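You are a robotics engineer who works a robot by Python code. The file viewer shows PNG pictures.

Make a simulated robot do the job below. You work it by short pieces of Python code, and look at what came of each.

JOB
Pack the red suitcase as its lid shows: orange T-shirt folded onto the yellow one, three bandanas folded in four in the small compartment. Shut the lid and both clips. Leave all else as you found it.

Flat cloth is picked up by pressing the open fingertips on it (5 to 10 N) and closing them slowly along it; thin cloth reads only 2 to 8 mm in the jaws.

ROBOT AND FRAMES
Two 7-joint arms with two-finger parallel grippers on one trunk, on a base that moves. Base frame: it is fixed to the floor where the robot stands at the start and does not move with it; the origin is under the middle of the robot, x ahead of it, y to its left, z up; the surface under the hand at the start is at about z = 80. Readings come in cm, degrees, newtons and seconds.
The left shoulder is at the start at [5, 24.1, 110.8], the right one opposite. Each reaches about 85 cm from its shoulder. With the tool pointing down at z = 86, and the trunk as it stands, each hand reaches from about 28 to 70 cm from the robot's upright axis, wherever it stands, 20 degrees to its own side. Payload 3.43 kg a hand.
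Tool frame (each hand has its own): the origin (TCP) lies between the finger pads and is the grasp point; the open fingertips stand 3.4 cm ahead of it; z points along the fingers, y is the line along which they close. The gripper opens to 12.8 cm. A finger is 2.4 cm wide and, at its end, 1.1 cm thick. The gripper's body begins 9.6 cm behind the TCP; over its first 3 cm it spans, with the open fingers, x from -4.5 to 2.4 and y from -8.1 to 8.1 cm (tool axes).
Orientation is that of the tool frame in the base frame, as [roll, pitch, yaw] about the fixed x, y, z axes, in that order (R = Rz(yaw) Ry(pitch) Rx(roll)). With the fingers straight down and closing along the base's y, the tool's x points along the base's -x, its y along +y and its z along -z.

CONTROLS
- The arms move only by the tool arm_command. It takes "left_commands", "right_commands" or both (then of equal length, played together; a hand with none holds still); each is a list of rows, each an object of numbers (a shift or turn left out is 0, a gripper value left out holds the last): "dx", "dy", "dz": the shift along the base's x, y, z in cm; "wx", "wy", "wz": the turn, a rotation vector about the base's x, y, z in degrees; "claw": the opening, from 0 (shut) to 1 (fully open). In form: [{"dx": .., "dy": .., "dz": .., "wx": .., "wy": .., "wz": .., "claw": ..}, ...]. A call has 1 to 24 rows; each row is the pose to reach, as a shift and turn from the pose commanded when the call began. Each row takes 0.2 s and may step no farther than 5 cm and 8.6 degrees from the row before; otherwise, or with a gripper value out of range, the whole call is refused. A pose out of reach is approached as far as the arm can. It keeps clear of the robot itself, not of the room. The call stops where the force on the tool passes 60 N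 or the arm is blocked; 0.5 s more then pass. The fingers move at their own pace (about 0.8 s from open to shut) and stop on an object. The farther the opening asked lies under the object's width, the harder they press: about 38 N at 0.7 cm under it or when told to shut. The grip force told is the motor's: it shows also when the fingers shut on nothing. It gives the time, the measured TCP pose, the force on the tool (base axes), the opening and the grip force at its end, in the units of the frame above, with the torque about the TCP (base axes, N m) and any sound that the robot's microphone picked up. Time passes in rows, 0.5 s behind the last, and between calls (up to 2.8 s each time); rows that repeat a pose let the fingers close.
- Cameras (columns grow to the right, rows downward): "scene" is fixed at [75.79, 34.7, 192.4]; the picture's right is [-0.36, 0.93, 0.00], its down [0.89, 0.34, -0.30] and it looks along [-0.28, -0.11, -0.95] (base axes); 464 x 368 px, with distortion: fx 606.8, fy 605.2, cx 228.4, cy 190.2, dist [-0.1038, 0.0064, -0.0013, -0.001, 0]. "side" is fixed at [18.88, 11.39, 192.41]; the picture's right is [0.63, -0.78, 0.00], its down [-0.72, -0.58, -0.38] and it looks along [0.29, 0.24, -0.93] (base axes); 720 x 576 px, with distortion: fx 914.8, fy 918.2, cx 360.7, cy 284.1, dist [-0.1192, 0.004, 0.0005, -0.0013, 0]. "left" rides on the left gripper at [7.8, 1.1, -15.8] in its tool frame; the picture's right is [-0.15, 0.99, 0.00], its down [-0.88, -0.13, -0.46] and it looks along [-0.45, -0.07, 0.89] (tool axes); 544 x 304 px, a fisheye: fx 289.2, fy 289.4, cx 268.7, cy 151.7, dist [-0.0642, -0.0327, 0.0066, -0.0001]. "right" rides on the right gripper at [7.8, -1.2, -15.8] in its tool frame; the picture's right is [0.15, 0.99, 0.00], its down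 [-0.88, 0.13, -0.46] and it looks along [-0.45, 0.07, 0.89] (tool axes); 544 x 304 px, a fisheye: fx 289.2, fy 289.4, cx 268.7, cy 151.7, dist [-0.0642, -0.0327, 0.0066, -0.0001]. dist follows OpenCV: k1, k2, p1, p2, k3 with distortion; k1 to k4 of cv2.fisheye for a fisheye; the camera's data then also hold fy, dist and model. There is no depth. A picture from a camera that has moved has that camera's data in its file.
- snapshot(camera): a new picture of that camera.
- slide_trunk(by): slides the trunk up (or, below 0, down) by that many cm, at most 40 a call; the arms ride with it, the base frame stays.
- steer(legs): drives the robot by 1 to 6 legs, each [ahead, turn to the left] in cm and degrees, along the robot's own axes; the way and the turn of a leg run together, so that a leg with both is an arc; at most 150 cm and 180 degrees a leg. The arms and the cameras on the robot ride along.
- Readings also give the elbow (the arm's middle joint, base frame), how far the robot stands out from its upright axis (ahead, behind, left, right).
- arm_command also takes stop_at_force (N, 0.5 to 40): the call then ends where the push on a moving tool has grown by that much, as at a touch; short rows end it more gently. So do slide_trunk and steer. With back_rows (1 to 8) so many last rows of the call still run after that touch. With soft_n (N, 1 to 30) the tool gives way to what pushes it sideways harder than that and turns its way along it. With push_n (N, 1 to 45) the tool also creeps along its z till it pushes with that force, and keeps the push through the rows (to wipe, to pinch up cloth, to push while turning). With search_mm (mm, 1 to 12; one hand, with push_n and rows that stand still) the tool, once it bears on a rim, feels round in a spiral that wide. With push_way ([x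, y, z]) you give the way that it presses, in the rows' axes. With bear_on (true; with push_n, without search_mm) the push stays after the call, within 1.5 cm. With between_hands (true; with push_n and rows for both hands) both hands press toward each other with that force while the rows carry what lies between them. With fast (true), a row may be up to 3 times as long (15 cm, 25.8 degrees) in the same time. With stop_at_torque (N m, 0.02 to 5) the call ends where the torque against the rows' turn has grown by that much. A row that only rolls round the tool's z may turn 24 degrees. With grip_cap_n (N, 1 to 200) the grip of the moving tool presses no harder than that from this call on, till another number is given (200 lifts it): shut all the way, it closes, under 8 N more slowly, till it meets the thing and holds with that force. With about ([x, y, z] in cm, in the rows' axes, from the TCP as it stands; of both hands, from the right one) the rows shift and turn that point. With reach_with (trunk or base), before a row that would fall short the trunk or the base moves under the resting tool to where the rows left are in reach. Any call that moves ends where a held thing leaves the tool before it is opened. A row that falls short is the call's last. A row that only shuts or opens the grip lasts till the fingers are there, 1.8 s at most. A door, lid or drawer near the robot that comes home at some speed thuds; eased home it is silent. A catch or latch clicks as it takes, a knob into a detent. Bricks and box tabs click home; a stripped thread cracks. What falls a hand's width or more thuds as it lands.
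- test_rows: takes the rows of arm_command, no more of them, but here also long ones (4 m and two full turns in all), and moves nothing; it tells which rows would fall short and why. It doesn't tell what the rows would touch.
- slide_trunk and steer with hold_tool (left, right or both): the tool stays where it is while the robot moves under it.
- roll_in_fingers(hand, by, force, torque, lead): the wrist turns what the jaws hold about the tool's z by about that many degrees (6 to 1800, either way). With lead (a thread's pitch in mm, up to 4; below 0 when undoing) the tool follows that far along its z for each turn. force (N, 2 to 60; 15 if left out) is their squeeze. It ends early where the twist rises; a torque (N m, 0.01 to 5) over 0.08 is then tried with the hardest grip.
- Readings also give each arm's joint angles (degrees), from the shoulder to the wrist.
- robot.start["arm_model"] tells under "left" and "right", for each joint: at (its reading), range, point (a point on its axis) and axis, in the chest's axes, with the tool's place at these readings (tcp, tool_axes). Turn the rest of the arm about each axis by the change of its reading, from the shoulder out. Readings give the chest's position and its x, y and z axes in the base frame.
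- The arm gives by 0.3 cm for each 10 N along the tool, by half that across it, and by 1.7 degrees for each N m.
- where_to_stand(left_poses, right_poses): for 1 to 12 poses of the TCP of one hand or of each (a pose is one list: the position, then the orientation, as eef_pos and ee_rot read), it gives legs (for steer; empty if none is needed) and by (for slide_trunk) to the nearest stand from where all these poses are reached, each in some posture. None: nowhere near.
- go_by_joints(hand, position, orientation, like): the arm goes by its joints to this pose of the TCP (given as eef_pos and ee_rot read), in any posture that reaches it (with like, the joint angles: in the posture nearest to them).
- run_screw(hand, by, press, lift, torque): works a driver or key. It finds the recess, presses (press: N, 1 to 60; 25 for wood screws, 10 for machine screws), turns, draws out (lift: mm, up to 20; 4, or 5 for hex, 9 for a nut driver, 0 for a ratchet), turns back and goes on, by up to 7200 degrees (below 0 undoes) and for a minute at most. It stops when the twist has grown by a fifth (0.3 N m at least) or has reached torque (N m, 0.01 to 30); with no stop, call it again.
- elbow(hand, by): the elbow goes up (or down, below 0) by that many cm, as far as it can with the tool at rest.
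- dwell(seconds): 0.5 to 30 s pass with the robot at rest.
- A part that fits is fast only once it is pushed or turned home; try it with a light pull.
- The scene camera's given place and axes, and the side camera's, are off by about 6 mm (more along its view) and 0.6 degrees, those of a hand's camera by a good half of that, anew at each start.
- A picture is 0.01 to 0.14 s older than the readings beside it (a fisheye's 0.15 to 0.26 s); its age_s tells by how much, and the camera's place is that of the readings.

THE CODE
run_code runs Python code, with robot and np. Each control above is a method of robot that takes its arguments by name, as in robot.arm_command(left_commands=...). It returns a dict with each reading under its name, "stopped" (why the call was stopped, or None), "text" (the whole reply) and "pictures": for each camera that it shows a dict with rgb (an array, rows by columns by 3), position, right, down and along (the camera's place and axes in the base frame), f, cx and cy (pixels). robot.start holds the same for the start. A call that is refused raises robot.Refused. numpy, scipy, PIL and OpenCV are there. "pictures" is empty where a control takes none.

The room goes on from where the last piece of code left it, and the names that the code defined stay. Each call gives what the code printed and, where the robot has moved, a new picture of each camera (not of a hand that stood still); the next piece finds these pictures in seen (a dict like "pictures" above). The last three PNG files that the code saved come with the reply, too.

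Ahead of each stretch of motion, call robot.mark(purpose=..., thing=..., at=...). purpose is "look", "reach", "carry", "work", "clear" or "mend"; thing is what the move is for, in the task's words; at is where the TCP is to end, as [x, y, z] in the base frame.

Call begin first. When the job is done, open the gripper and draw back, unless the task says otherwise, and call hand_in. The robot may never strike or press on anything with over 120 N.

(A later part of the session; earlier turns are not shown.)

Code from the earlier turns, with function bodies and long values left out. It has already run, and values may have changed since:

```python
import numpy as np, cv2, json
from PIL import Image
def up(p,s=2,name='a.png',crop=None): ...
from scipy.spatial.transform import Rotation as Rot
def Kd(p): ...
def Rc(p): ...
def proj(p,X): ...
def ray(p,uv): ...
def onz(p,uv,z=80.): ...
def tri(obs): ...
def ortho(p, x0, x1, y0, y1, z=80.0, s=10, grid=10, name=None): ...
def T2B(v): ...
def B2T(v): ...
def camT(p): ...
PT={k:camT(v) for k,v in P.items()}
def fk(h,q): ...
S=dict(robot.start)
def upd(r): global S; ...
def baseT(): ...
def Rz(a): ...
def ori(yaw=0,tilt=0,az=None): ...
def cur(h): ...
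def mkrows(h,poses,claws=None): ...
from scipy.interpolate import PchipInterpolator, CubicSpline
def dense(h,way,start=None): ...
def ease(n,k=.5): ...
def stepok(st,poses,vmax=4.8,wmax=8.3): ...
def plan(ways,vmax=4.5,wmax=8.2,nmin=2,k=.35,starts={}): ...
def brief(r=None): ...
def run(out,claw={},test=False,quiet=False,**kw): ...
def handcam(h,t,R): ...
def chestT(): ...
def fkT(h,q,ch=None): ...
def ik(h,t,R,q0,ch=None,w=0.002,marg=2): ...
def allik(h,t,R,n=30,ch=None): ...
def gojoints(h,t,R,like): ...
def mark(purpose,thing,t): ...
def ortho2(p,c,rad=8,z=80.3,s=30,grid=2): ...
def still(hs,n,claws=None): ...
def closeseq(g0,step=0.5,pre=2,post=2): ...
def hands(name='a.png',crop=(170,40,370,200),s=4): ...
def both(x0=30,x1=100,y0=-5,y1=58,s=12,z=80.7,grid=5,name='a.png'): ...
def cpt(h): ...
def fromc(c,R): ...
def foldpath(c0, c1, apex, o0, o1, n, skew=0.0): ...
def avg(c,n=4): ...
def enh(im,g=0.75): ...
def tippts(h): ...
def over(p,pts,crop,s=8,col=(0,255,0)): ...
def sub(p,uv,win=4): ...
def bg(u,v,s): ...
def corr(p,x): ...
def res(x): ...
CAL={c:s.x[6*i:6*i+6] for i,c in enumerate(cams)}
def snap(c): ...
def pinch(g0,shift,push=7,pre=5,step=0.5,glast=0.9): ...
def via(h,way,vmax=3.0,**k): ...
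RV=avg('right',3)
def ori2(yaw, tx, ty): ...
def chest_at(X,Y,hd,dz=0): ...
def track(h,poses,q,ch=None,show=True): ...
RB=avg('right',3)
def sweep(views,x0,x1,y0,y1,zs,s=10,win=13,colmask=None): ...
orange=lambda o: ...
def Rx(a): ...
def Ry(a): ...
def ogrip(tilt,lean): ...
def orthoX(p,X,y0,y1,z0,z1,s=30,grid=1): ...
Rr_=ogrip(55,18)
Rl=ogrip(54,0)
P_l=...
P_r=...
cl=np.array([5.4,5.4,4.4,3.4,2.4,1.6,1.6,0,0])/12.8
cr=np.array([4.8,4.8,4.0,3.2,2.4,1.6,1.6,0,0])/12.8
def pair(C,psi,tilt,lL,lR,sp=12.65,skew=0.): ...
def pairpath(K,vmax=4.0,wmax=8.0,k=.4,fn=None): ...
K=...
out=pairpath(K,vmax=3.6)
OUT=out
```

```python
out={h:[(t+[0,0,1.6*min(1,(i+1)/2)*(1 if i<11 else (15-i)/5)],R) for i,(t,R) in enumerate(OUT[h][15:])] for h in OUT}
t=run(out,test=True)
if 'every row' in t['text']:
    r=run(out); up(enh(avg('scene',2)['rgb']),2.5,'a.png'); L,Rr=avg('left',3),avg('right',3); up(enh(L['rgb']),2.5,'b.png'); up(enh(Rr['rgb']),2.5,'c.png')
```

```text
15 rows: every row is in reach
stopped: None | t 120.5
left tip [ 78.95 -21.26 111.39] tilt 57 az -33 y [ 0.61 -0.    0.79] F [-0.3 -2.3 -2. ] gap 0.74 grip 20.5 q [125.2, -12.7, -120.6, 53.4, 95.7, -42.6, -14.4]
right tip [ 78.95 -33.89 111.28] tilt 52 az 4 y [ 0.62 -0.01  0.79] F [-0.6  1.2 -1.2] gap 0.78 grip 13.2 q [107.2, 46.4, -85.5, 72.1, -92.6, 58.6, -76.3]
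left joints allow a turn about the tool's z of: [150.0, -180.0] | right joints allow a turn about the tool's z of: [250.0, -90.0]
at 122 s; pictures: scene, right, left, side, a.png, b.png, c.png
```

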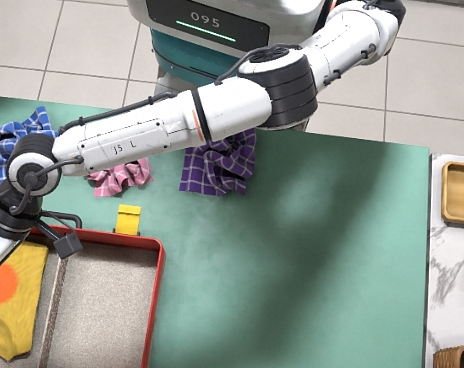

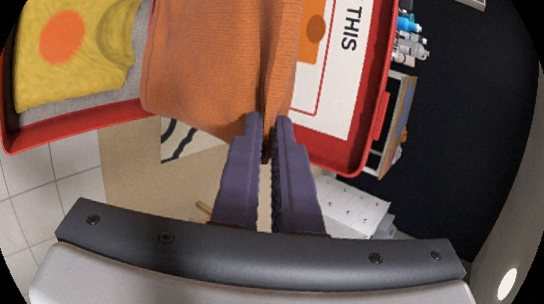

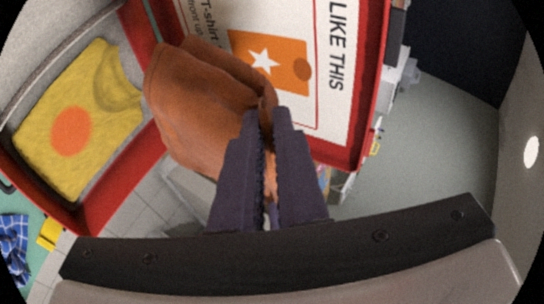

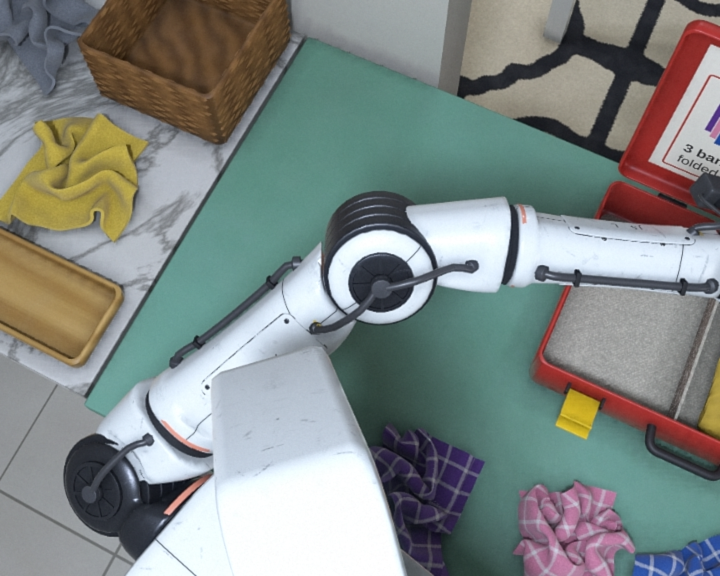

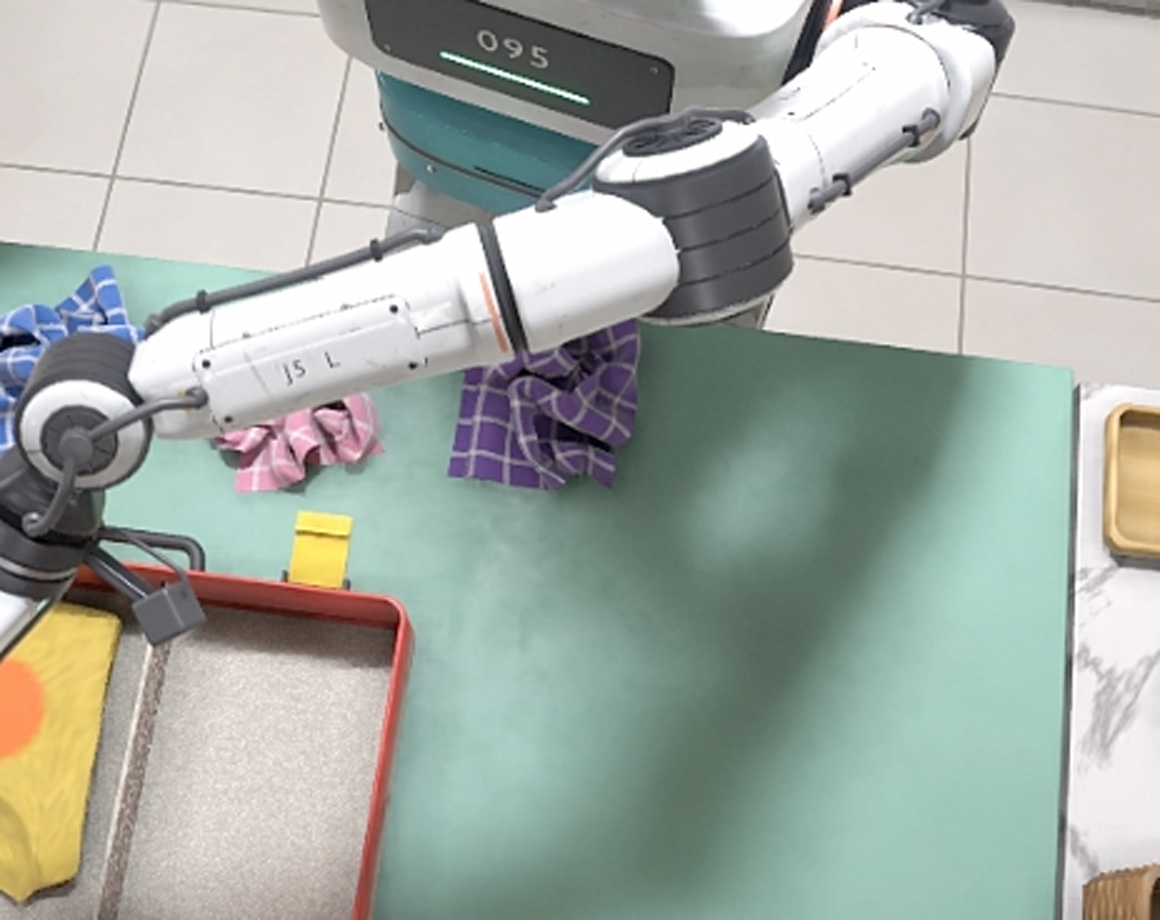

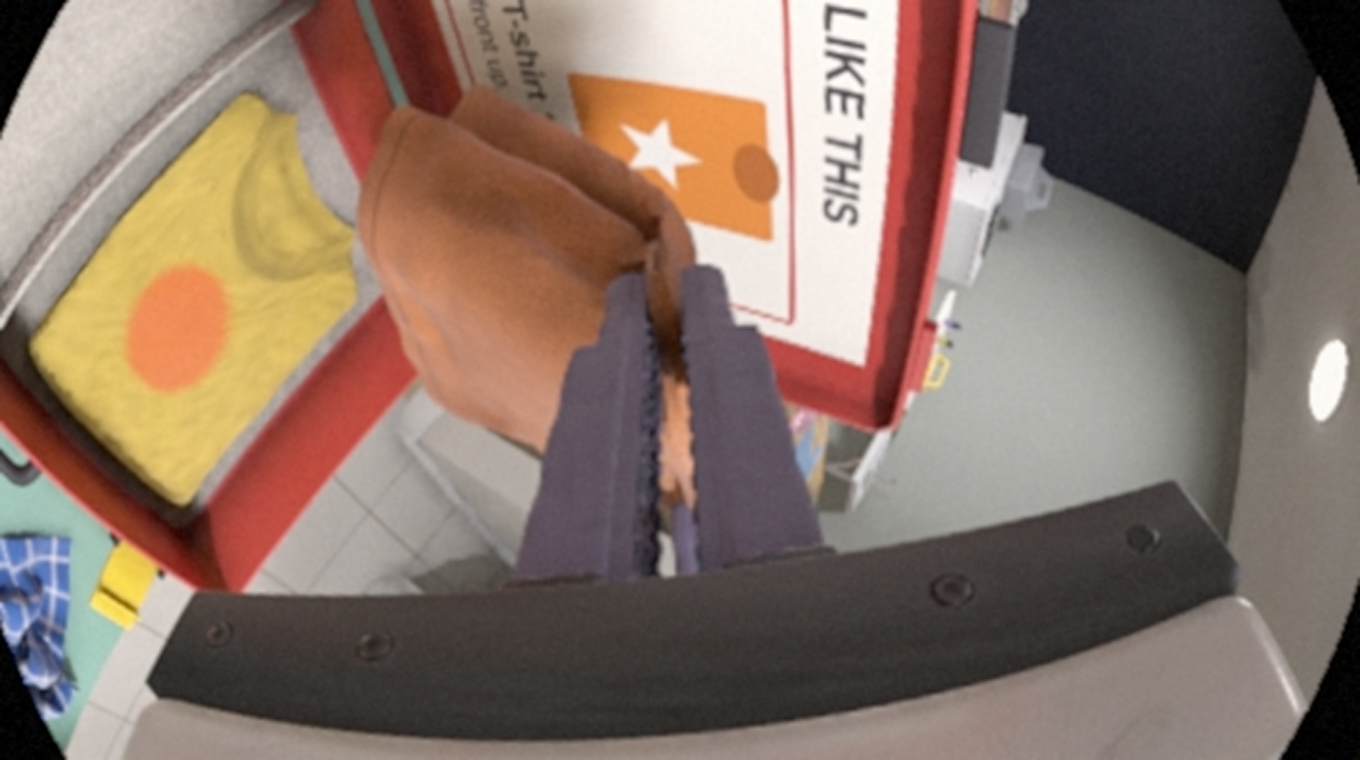

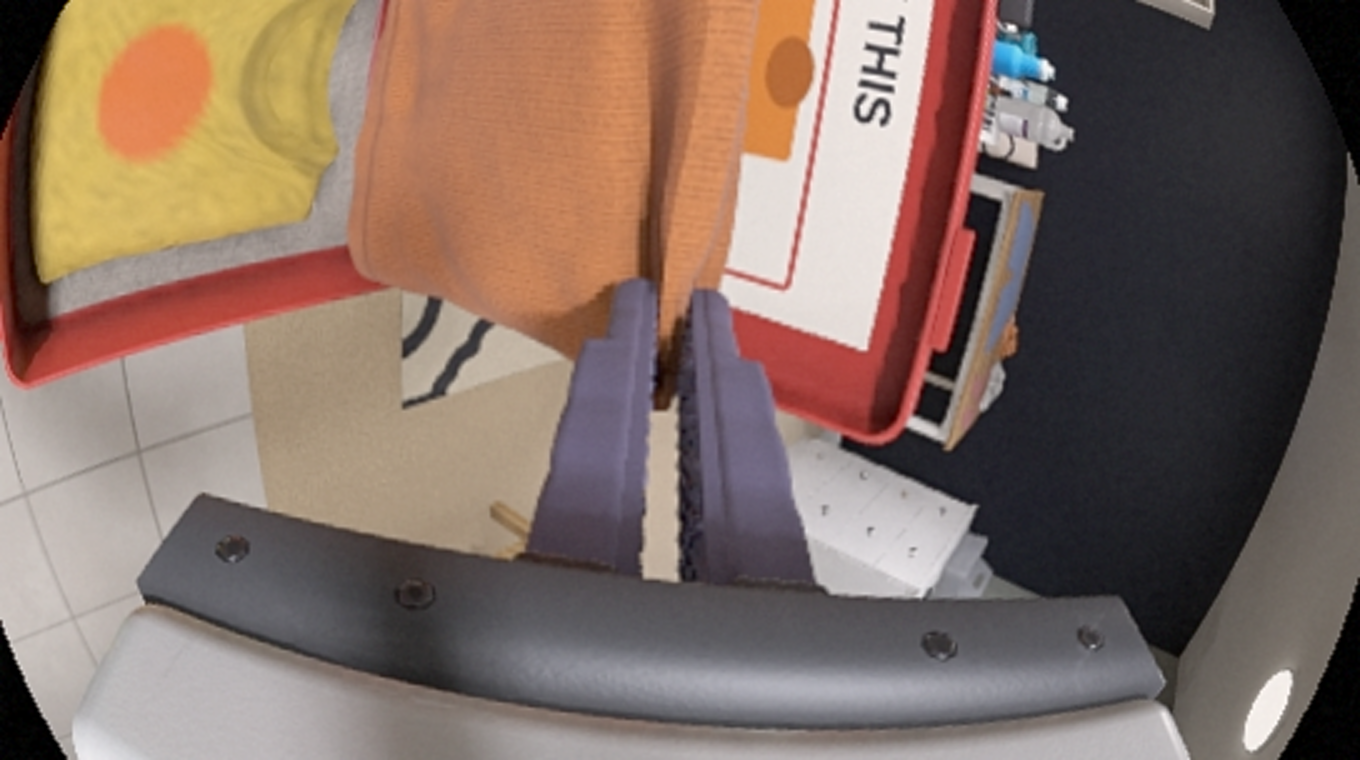

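```python
b_=lambda u,v:bg(u,v,2.5)
for n,l,r_ in [('hem right',(440,405),(360,270)),('hem right2',(415,365),(352,245)),('yel NR',(185,503),(45,282)),('yel FR',(357,305),(310,220)),('yel collar R',(355,232),(337,160)),('dot',(178,328),(155,92)),('rim NR',(232,592),(22,385)),('lid top R',(885,430),(880,443))]:
    print(n,tri([(L,b_(*l)),(Rr,b_(*r_))]))
for n,l in [('hem left',(400,110)),('neck left',(485,88))]:
    print(n,[onz(L,b_(*l),z).round(1) for z in(90,92,94)])
print('yel NL',onz(L,b_(32,345),81.8),'FL',onz(L,b_(250,95),81.8))
```

```text
hem right (array([ 77.85914461, -36.49375092,  94.72694673]), [0.32, 0.32])
hem right2 (array([ 79.03514305, -36.22298269,  91.48654569]), [0.38, 0.38])
yel NR (array([ 62.0042851 , -36.97610179,  81.98228859]), [0.19, 0.19])
yel FR (array([ 80.54797226, -36.83761865,  82.74764977]), [0.32, 0.32])
yel collar R (array([ 83.71955305, -33.77957472,  80.31157316]), [0.11, 0.11])
dot (array([ 69.93623927, -27.9018558 ,  81.68157511]), [0.12, 0.12])
rim NR (array([ 59.7851684 , -40.38796332,  87.26816929]), [0.04, 0.04])
lid top R (array([ 89.92210984, -39.90768675, 115.35537406]), [0.05, 0.05])
hem left [array([ 85.5, -22.9,  90. ]), array([ 84.4, -21.8,  92. ]), array([ 83.3, -20.7,  94. ])]
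neck left [array([ 91.1, -25.3,  90. ]), array([ 89.6, -24. ,  92. ]), array([ 88.2, -22.8,  94. ])]
yel NL [ 61.92629572 -19.97169901  81.8       ] FL [ 81.1052182  -19.53304388  81.8       ]
at 122 s; pictures: none, as the robot has not moved
```

```python
K=[[79,-27.6,111.3,90,-52,-27,3,12.7,0],[79.6,-27.9,105,90,-50,-26,3,12.7,0],[77.2,-28,100.5,90,-49,-25,3,12.7,0],[71.5,-28,94,90,-47,-23,3,12.7,0],[66.5,-28,89.3,90,-45,-21,3,12.7,0]]
out=pairpath(K,vmax=1.8); t=run(out,test=True)
def look2(x0,x1,y0,y1,z,s=20,cams=('left','right'),name='a.png',grid=2):
    V=[avg(c,3) for c in cams]; Image.fromarray(enh(np.hstack([ortho(p,x0,x1,y0,y1,z=z,s=s,grid=grid) for p in V]))).save(name); return V
if 'every row' in t['text']:
    r=run(out); V=look2(56,90,-42,-14,84,18,('left','right','scene')); hands('b.png',(0,0,544,304),1.6)
```

```text
18 rows: every row is in reach
stopped: None | t 126.3
left tip [ 66.58 -21.6   89.28] tilt 49 az -28 y [0.71 0.   0.71] F [ 0.7 -1.9 -0.6] gap 0.74 grip 19.2 q [105.8, -15.4, -114.6, 76.3, 59.1, -59.3, 24.4]
right tip [ 66.5  -34.38  89.34] tilt 45 az 4 y [0.71 0.   0.71] F [1.6 2.9 0.5] gap 0.78 grip 12.5 q [90.5, 70.4, -95.1, 106.2, -110.2, 43.5, -60.2]
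left joints allow a turn about the tool's z of: [20.0, -180.0] | right joints allow a turn about the tool's z of: [230.0, -110.0]
at 127 s; pictures: scene, right, left, side, a.png, b.png
```

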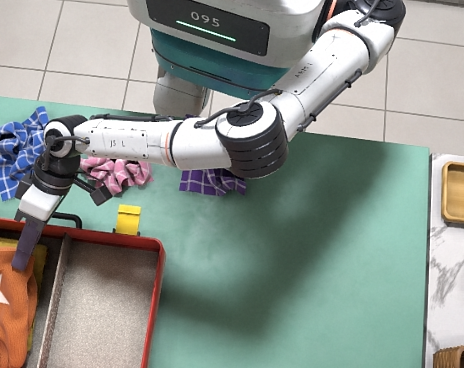

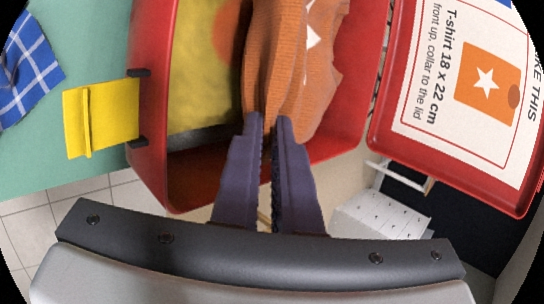

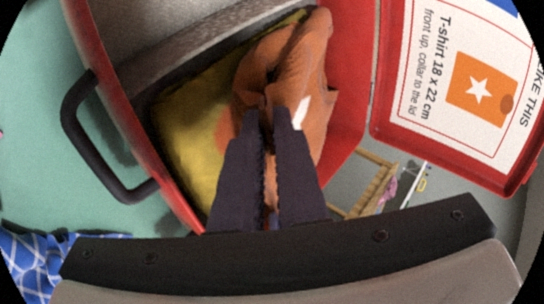

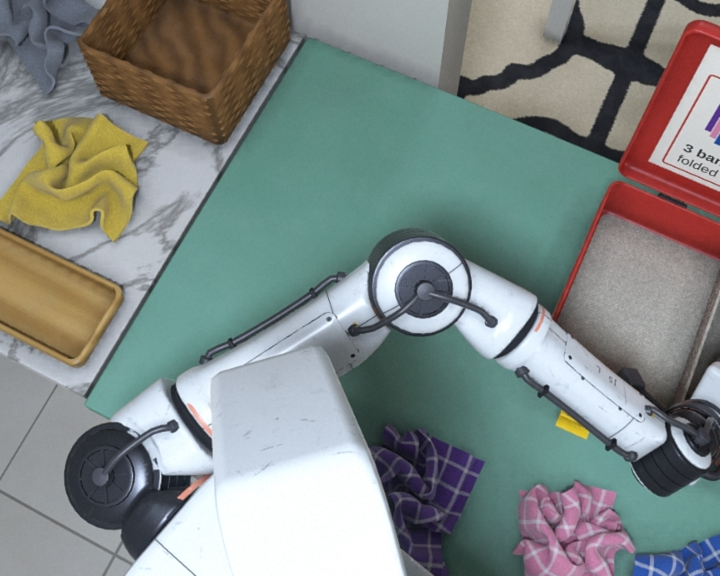

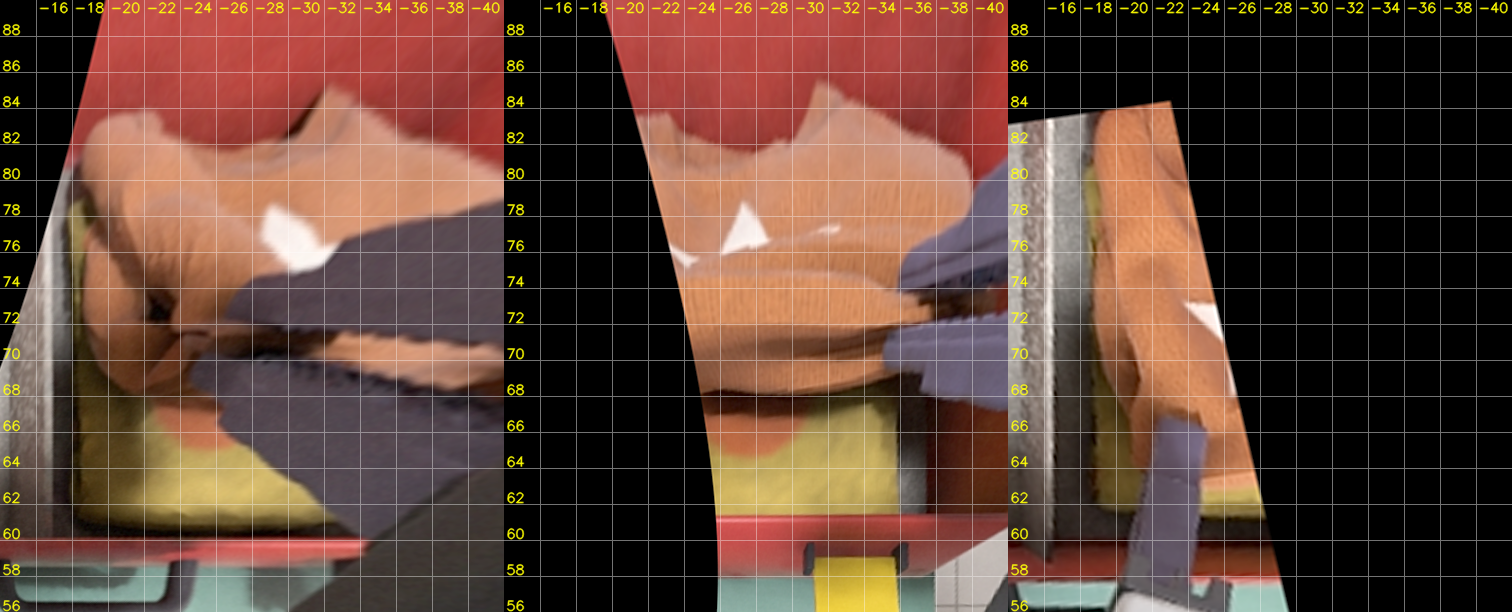

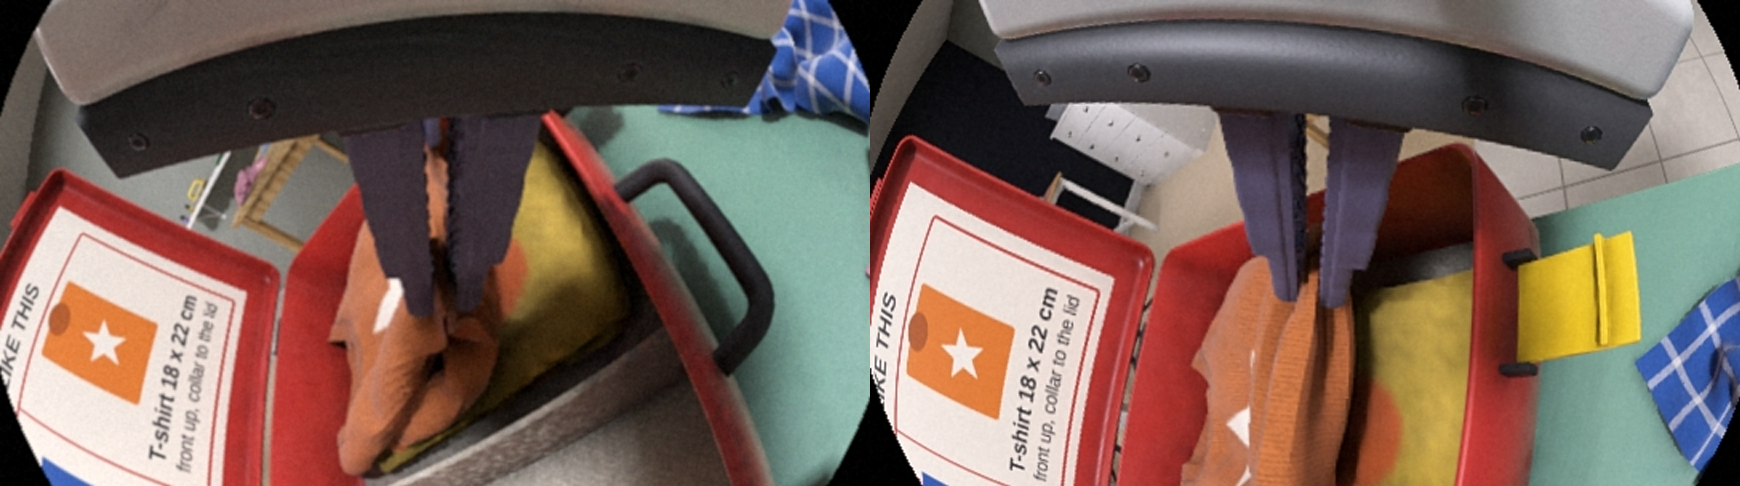

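```python
K=[[66.5,-28,89.3,90,-45,-21,3,12.7,0],[64.0,-28.1,87.9,90,-46,-20,3,12.9,0]]
out=pairpath(K,vmax=0.8)
r=run(out,stop_at_force=8); V=look2(56,90,-42,-14,84,18,('left','right','scene')); hands('b.png',(0,0,544,304),1.6)
```

```text
stopped: None | t 128.3
left tip [ 64.02 -21.61  87.92] tilt 49 az -27 y [0.69 0.   0.72] F [ 2.  -2.6 -0.2] gap 0.74 grip 19.4 q [102.9, -16.5, -112.7, 79.5, 53.9, -65.0, 28.0]
right tip [ 64.04 -34.51  87.91] tilt 46 az 4 y [0.69 0.   0.72] F [2.  1.8 1. ] gap 0.78 grip 13.3 q [88.2, 75.3, -95.9, 111.2, -113.8, 40.3, -58.1]
left joints allow a turn about the tool's z of: [10.0, -180.0] | right joints allow a turn about the tool's z of: [230.0, -120.0]
at 128 s; pictures: scene, right, left, side, a.png, b.png
```

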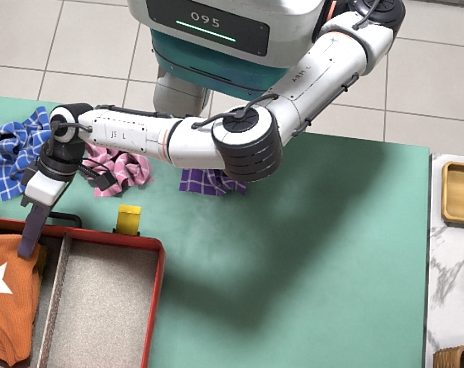

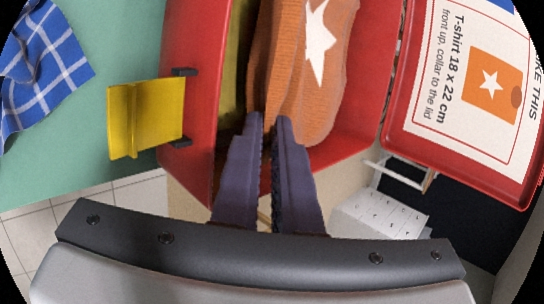

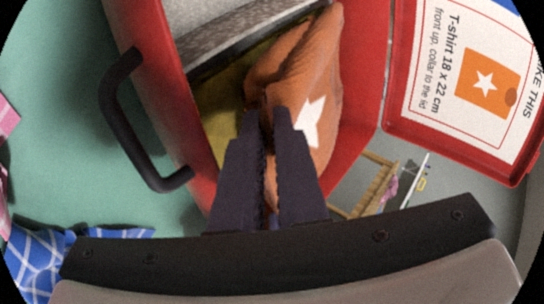

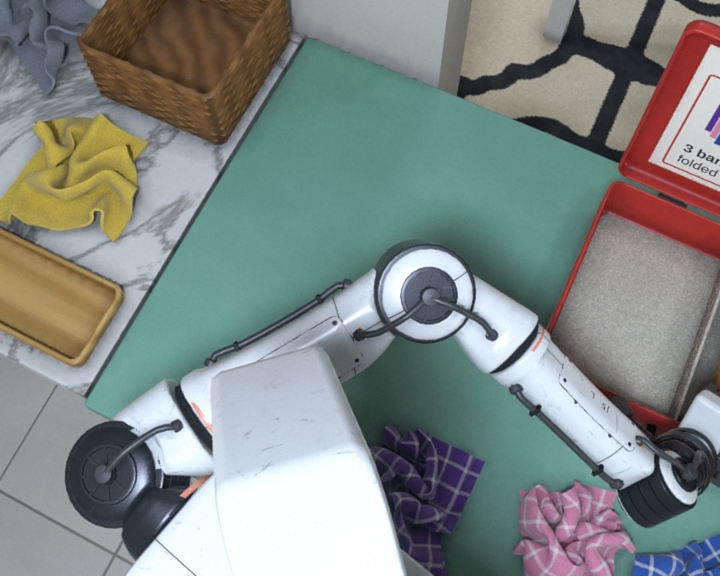

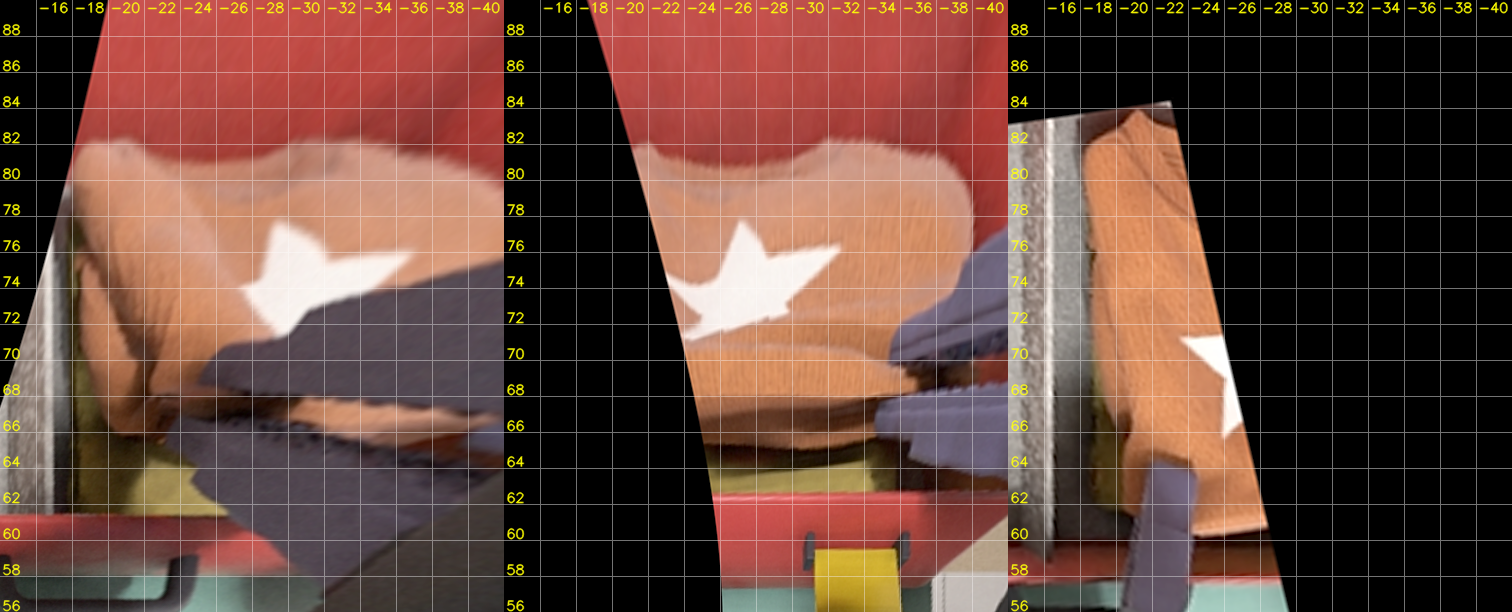

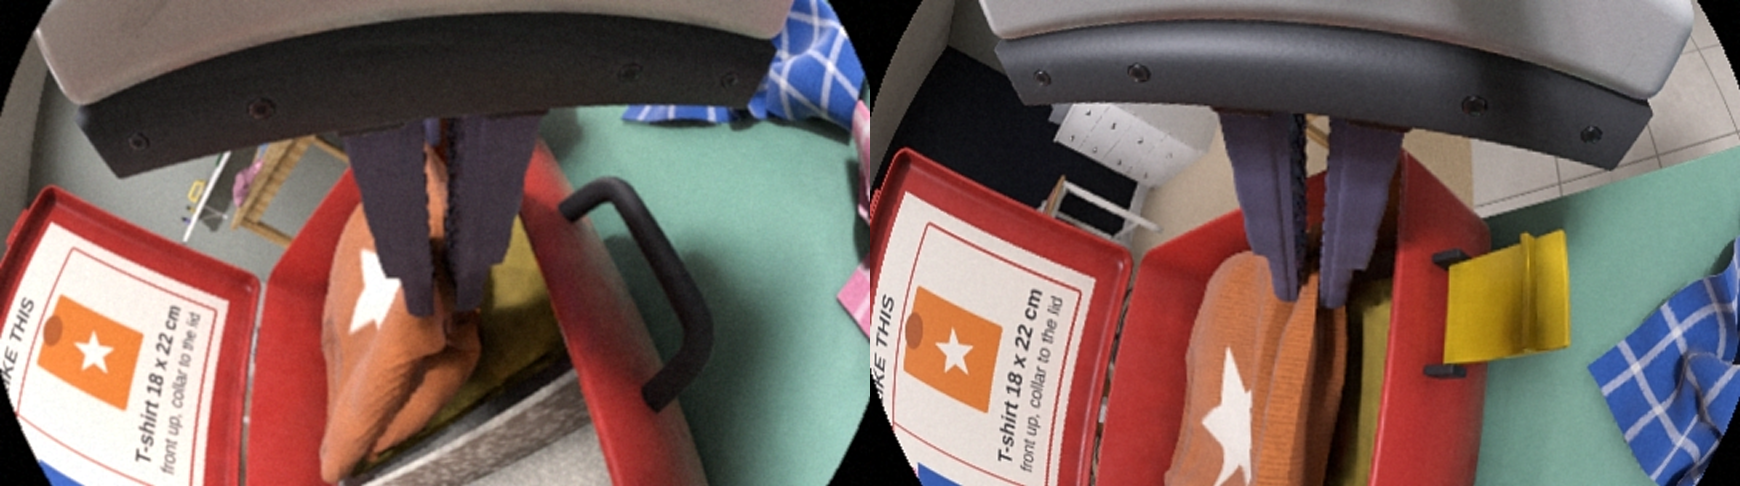

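```python
mark('clear','orange T-shirt',[58,-28,97])
out={}
for h in('left','right'):
    t,R=cur(h); y,z=R[:,1],R[:,2]
    out[h]=[(t+0.4*y,R),(t+0.95*y,R),(t+0.95*y,R),(t+0.95*y-1.2*z,R),(t+1.0*y-3*z,R),(t+1.2*y-5*z,R)]
    for i,(a_,b_2) in enumerate([(7,2.0),(8.5,3.5),(9.5,5.2)]):
        out[h].append((t+b_2*y-a_*z,Ry(6*(i+1))@R))
c=np.array([1.6,2.6,2.6,2.6,2.6,2.6,3.2,3.2,3.2])/12.8
t=run(out,test=True)
r=run(out,claw={'left':c,'right':c}); V=look2(56,90,-42,-14,84.5,18,('left','right','scene')); hands('b.png',(0,0,544,304),1.6)
```

```text
9 rows: every row is in reach
stopped: None | t 130.9
left tip [ 61.2  -18.29  97.85] tilt 34 az -38 y [0.88 0.   0.47] F [ 0.1 -0.9 -0.7] gap 3.25 grip 0.0 q [110.4, -4.9, -95.2, 81.5, 80.4, -70.6, 9.5]
right tip [ 60.82 -35.08  98.2 ] tilt 28 az 6 y [ 0.88 -0.    0.47] F [ 0.3  0.3 -1.4] gap 3.18 grip 0.1 q [105.6, 67.1, -89.3, 99.8, -88.0, 76.6, -70.2]
left joints allow a turn about the tool's z of: [180.0, -180.0] | right joints allow a turn about the tool's z of: [240.0, -100.0]
at 131 s; pictures: scene, right, left, side, a.png, b.png
```

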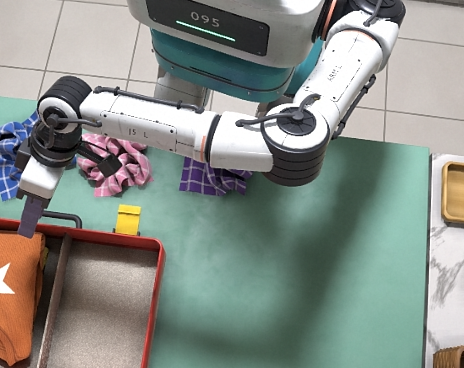

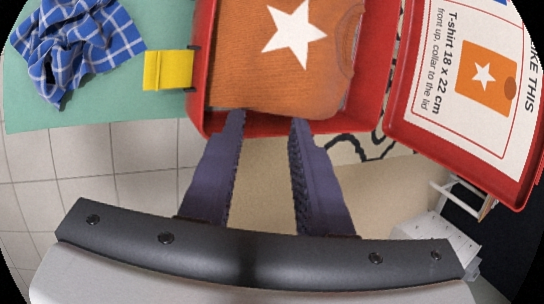

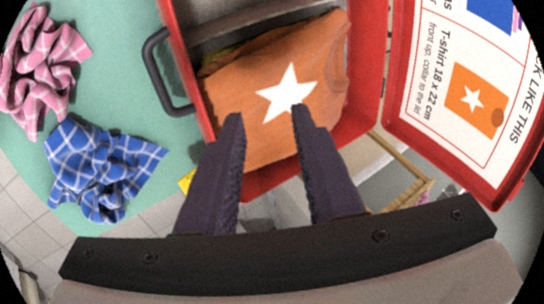

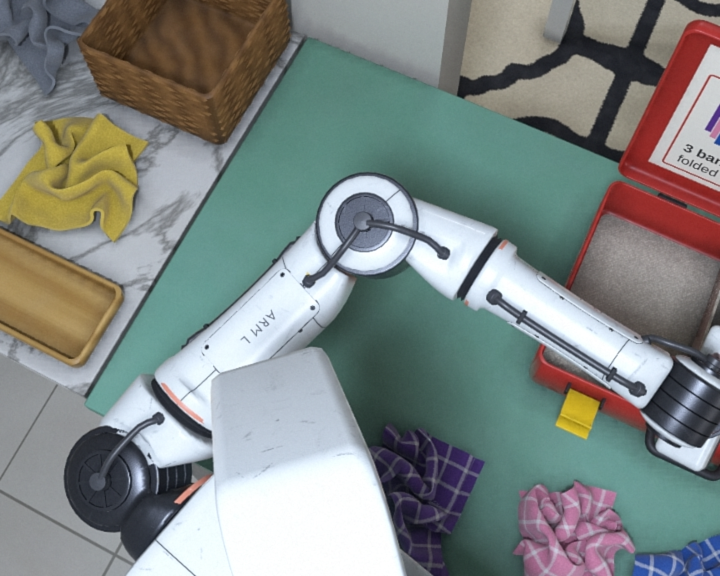

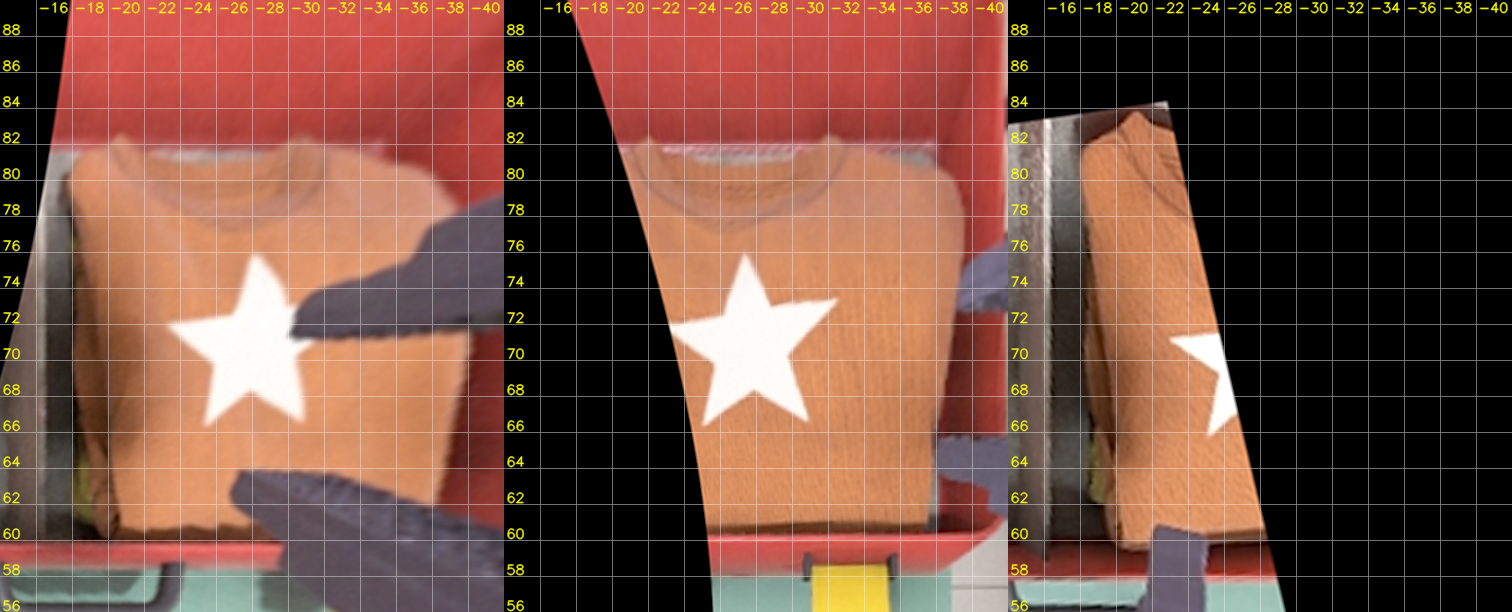

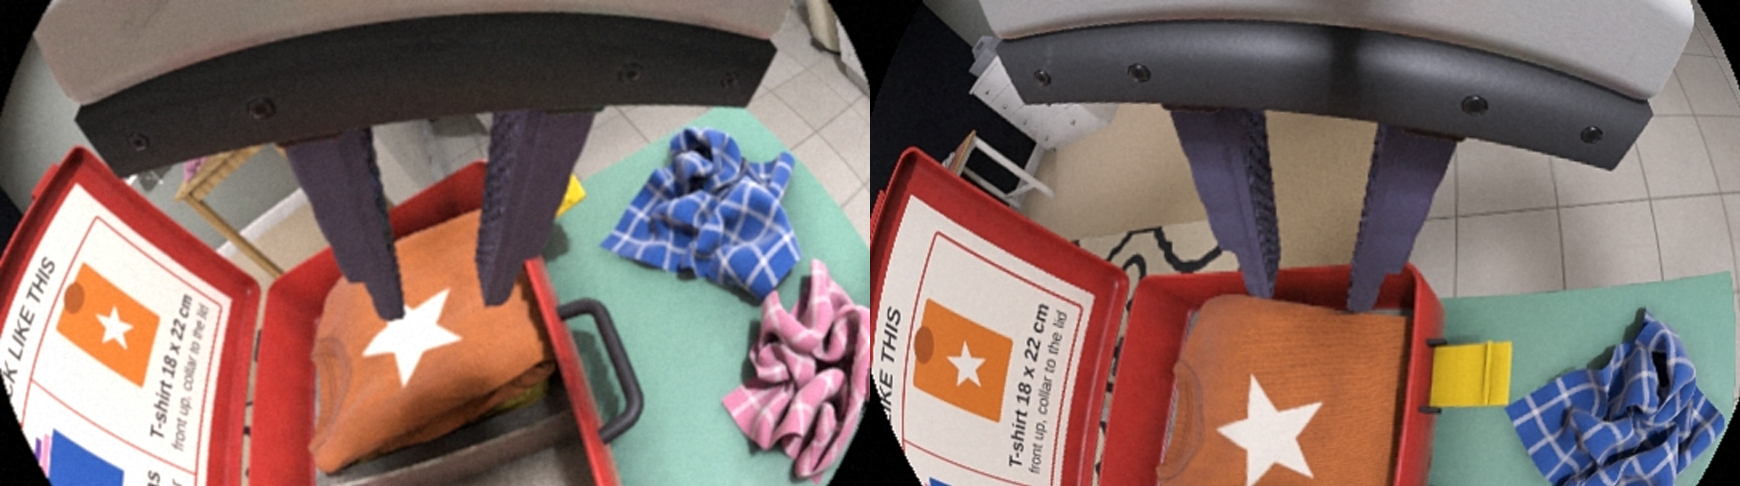

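```python
P0c={k:corr(PT[k],CAL[k]) for k in PT}
V1=V
Image.fromarray(enh(np.hstack([ortho(p,28,50,-2,20,z=80.5,s=24,grid=2) for p in(P0c['scene'],P0c['side'],P0c['right'])]))).save('a.png')
Image.fromarray(enh(np.hstack([ortho(p,33,54,-21,1,z=80.5,s=24,grid=2) for p in(P0c['scene'],RB,P0c['right'])]))).save('b.png')
Image.fromarray(enh(np.hstack([ortho(p,31,56,-40,-17,z=80.5,s=23,grid=2) for p in(RV,RB,V1[0])]))).save('c.png')
```

```text
at 131 s; pictures: a.png, b.png, c.png
```

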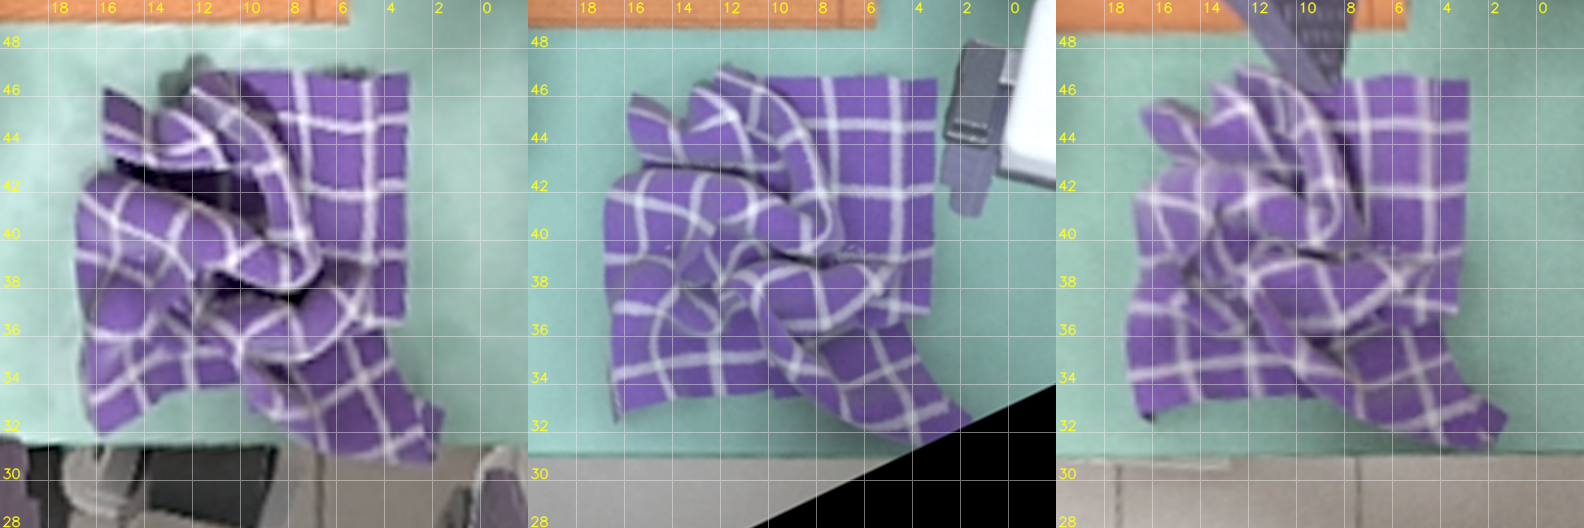

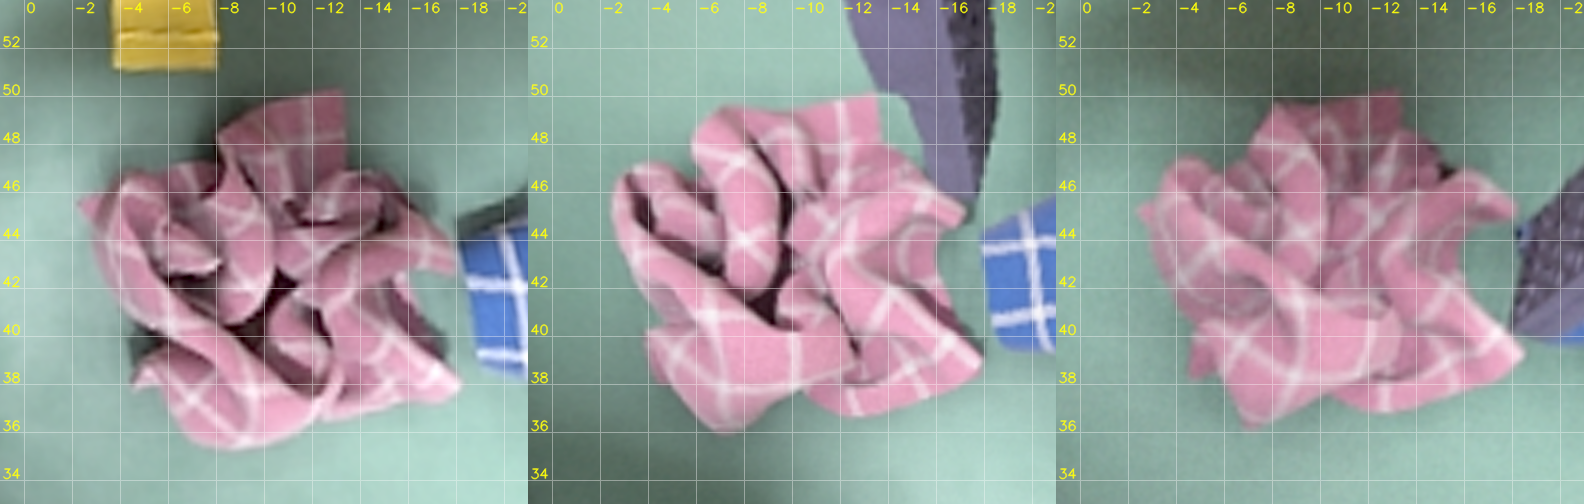

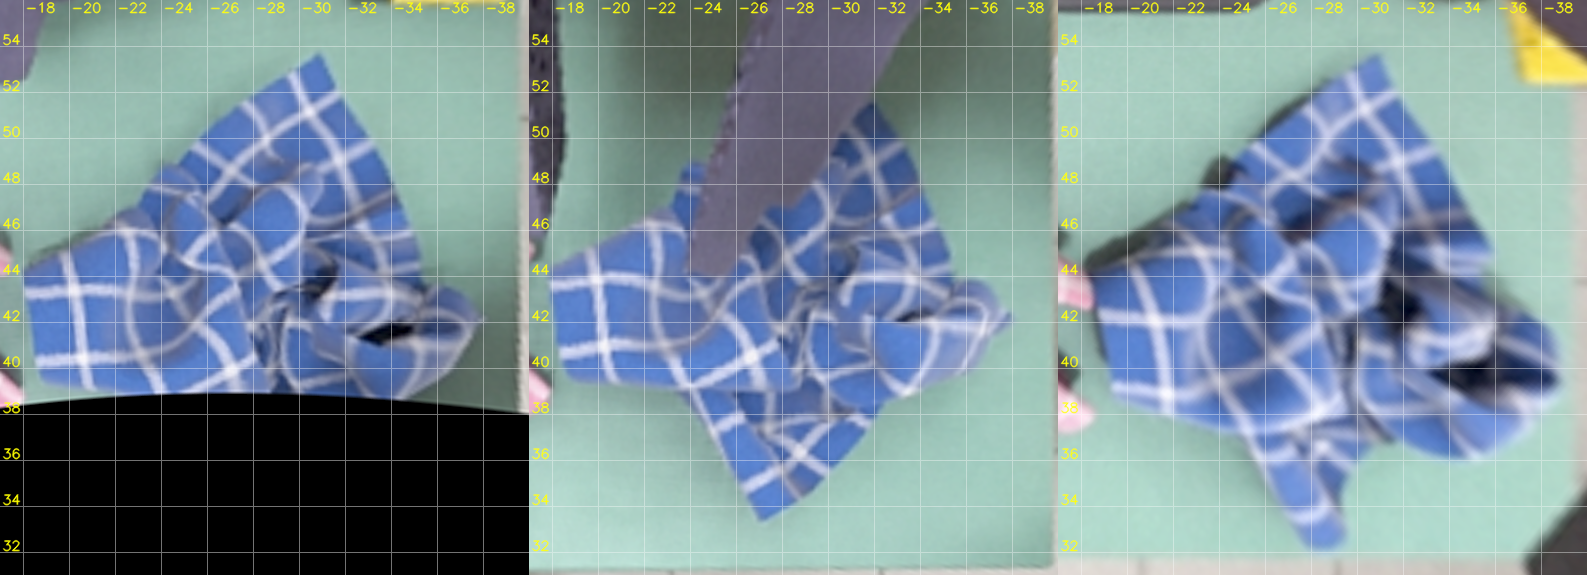

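```python
mark('reach','purple bandana (corners)',[44.8,5,80.3])
out=plan({'left':[([57,8,97],ori(-70,15,-40)),([46,20,89],ori(-45,12,-45))],'right':[([54,-14,96],ori(-25,12,10)),([45,4,88],ori(45,12,45))]})
t=run(out,test=True)
if 'every row' in t['text']:
    r=run(out,claw={'left':7/12.8,'right':7/12.8}); V=look2(30,52,-2,22,80.5,22,('left','right','scene')); up(enh(V[0]['rgb']),3,'b.png'); up(enh(V[1]['rgb']),3,'c.png')
```

```text
20 rows: left hand would fall short: row 19, 20 (row 19: joint 4 at its end (1 is at the shoulder); short by 1.6 cm and 2.0 degrees; the last pose is in reach with the trunk moved by -10.0 cm; with reach_with the robot looks for a place from which the rows are in reach)
at 131 s; pictures: scene, side
```

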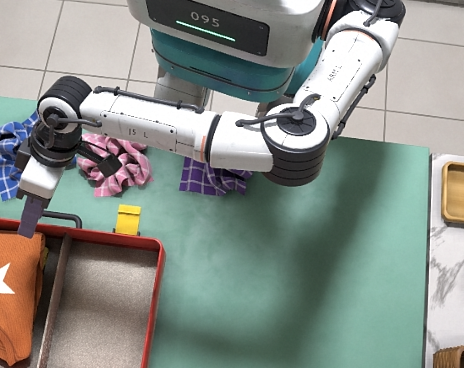

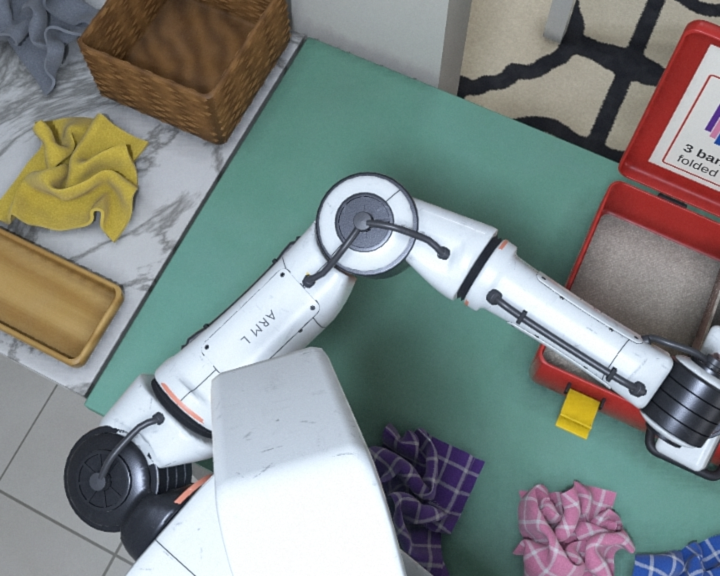

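```python
r=upd(robot.steer(legs=[[-4.3,7]])); print(r['stopped'],baseT()); brief()
out=plan({'left':[([52,6,97],ori(-66,15,-40)),([46,20,89],ori(-45,12,-45))],'right':[([51,-12,96],ori(-22,12,10)),([45,4,88],ori(45,12,45))]})
t=run(out,test=True)
if 'every row' in t['text']:
    r=run(out,claw={'left':7/12.8,'right':7/12.8}); V=look2(30,52,-2,22,80.5,22,('left','right','scene')); up(enh(V[0]['rgb']),3,'b.png'); up(enh(V[1]['rgb']),3,'c.png')
```

```text
None [10.38237419 10.51034282 -6.1       ]
left tip [ 60.19 -11.71  97.84] tilt 34 az -31 y [0.88 0.11 0.47] F [-0.9 -1.3 -0.2] gap 3.25 grip 0.1 q [110.4, -5.0, -95.2, 81.6, 80.2, -70.5, 9.6]
right tip [ 61.88 -28.37  98.21] tilt 28 az 13 y [0.88 0.11 0.47] F [ 0.1 -0.2 -0.1] gap 3.18 grip 0.1 q [105.6, 67.1, -89.2, 99.9, -88.1, 76.5, -70.1]
19 rows: every row is in reach
stopped: None | t 136.4
left tip [45.96 19.97 88.98] tilt 12 az -44 y [0.71 0.71 0.01] F [ 0.  -2.1  0.5] gap 7.04 grip 0.1 q [106.9, 49.4, -96.6, 136.1, 93.0, -78.7, 48.2]
right tip [44.96  3.98 87.93] tilt 12 az 45 y [-0.71  0.71  0.  ] F [ 1.7 -0.5 -0.8] gap 6.98 grip 0.0 q [98.6, 28.6, -90.9, 124.7, -90.5, 79.8, -134.3]
left joints allow a turn about the tool's z of: [220.0, -120.0] | right joints allow a turn about the tool's z of: [300.0, -30.0]
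at 136 s; pictures: scene, right, left, side, a.png, b.png, c.png
```

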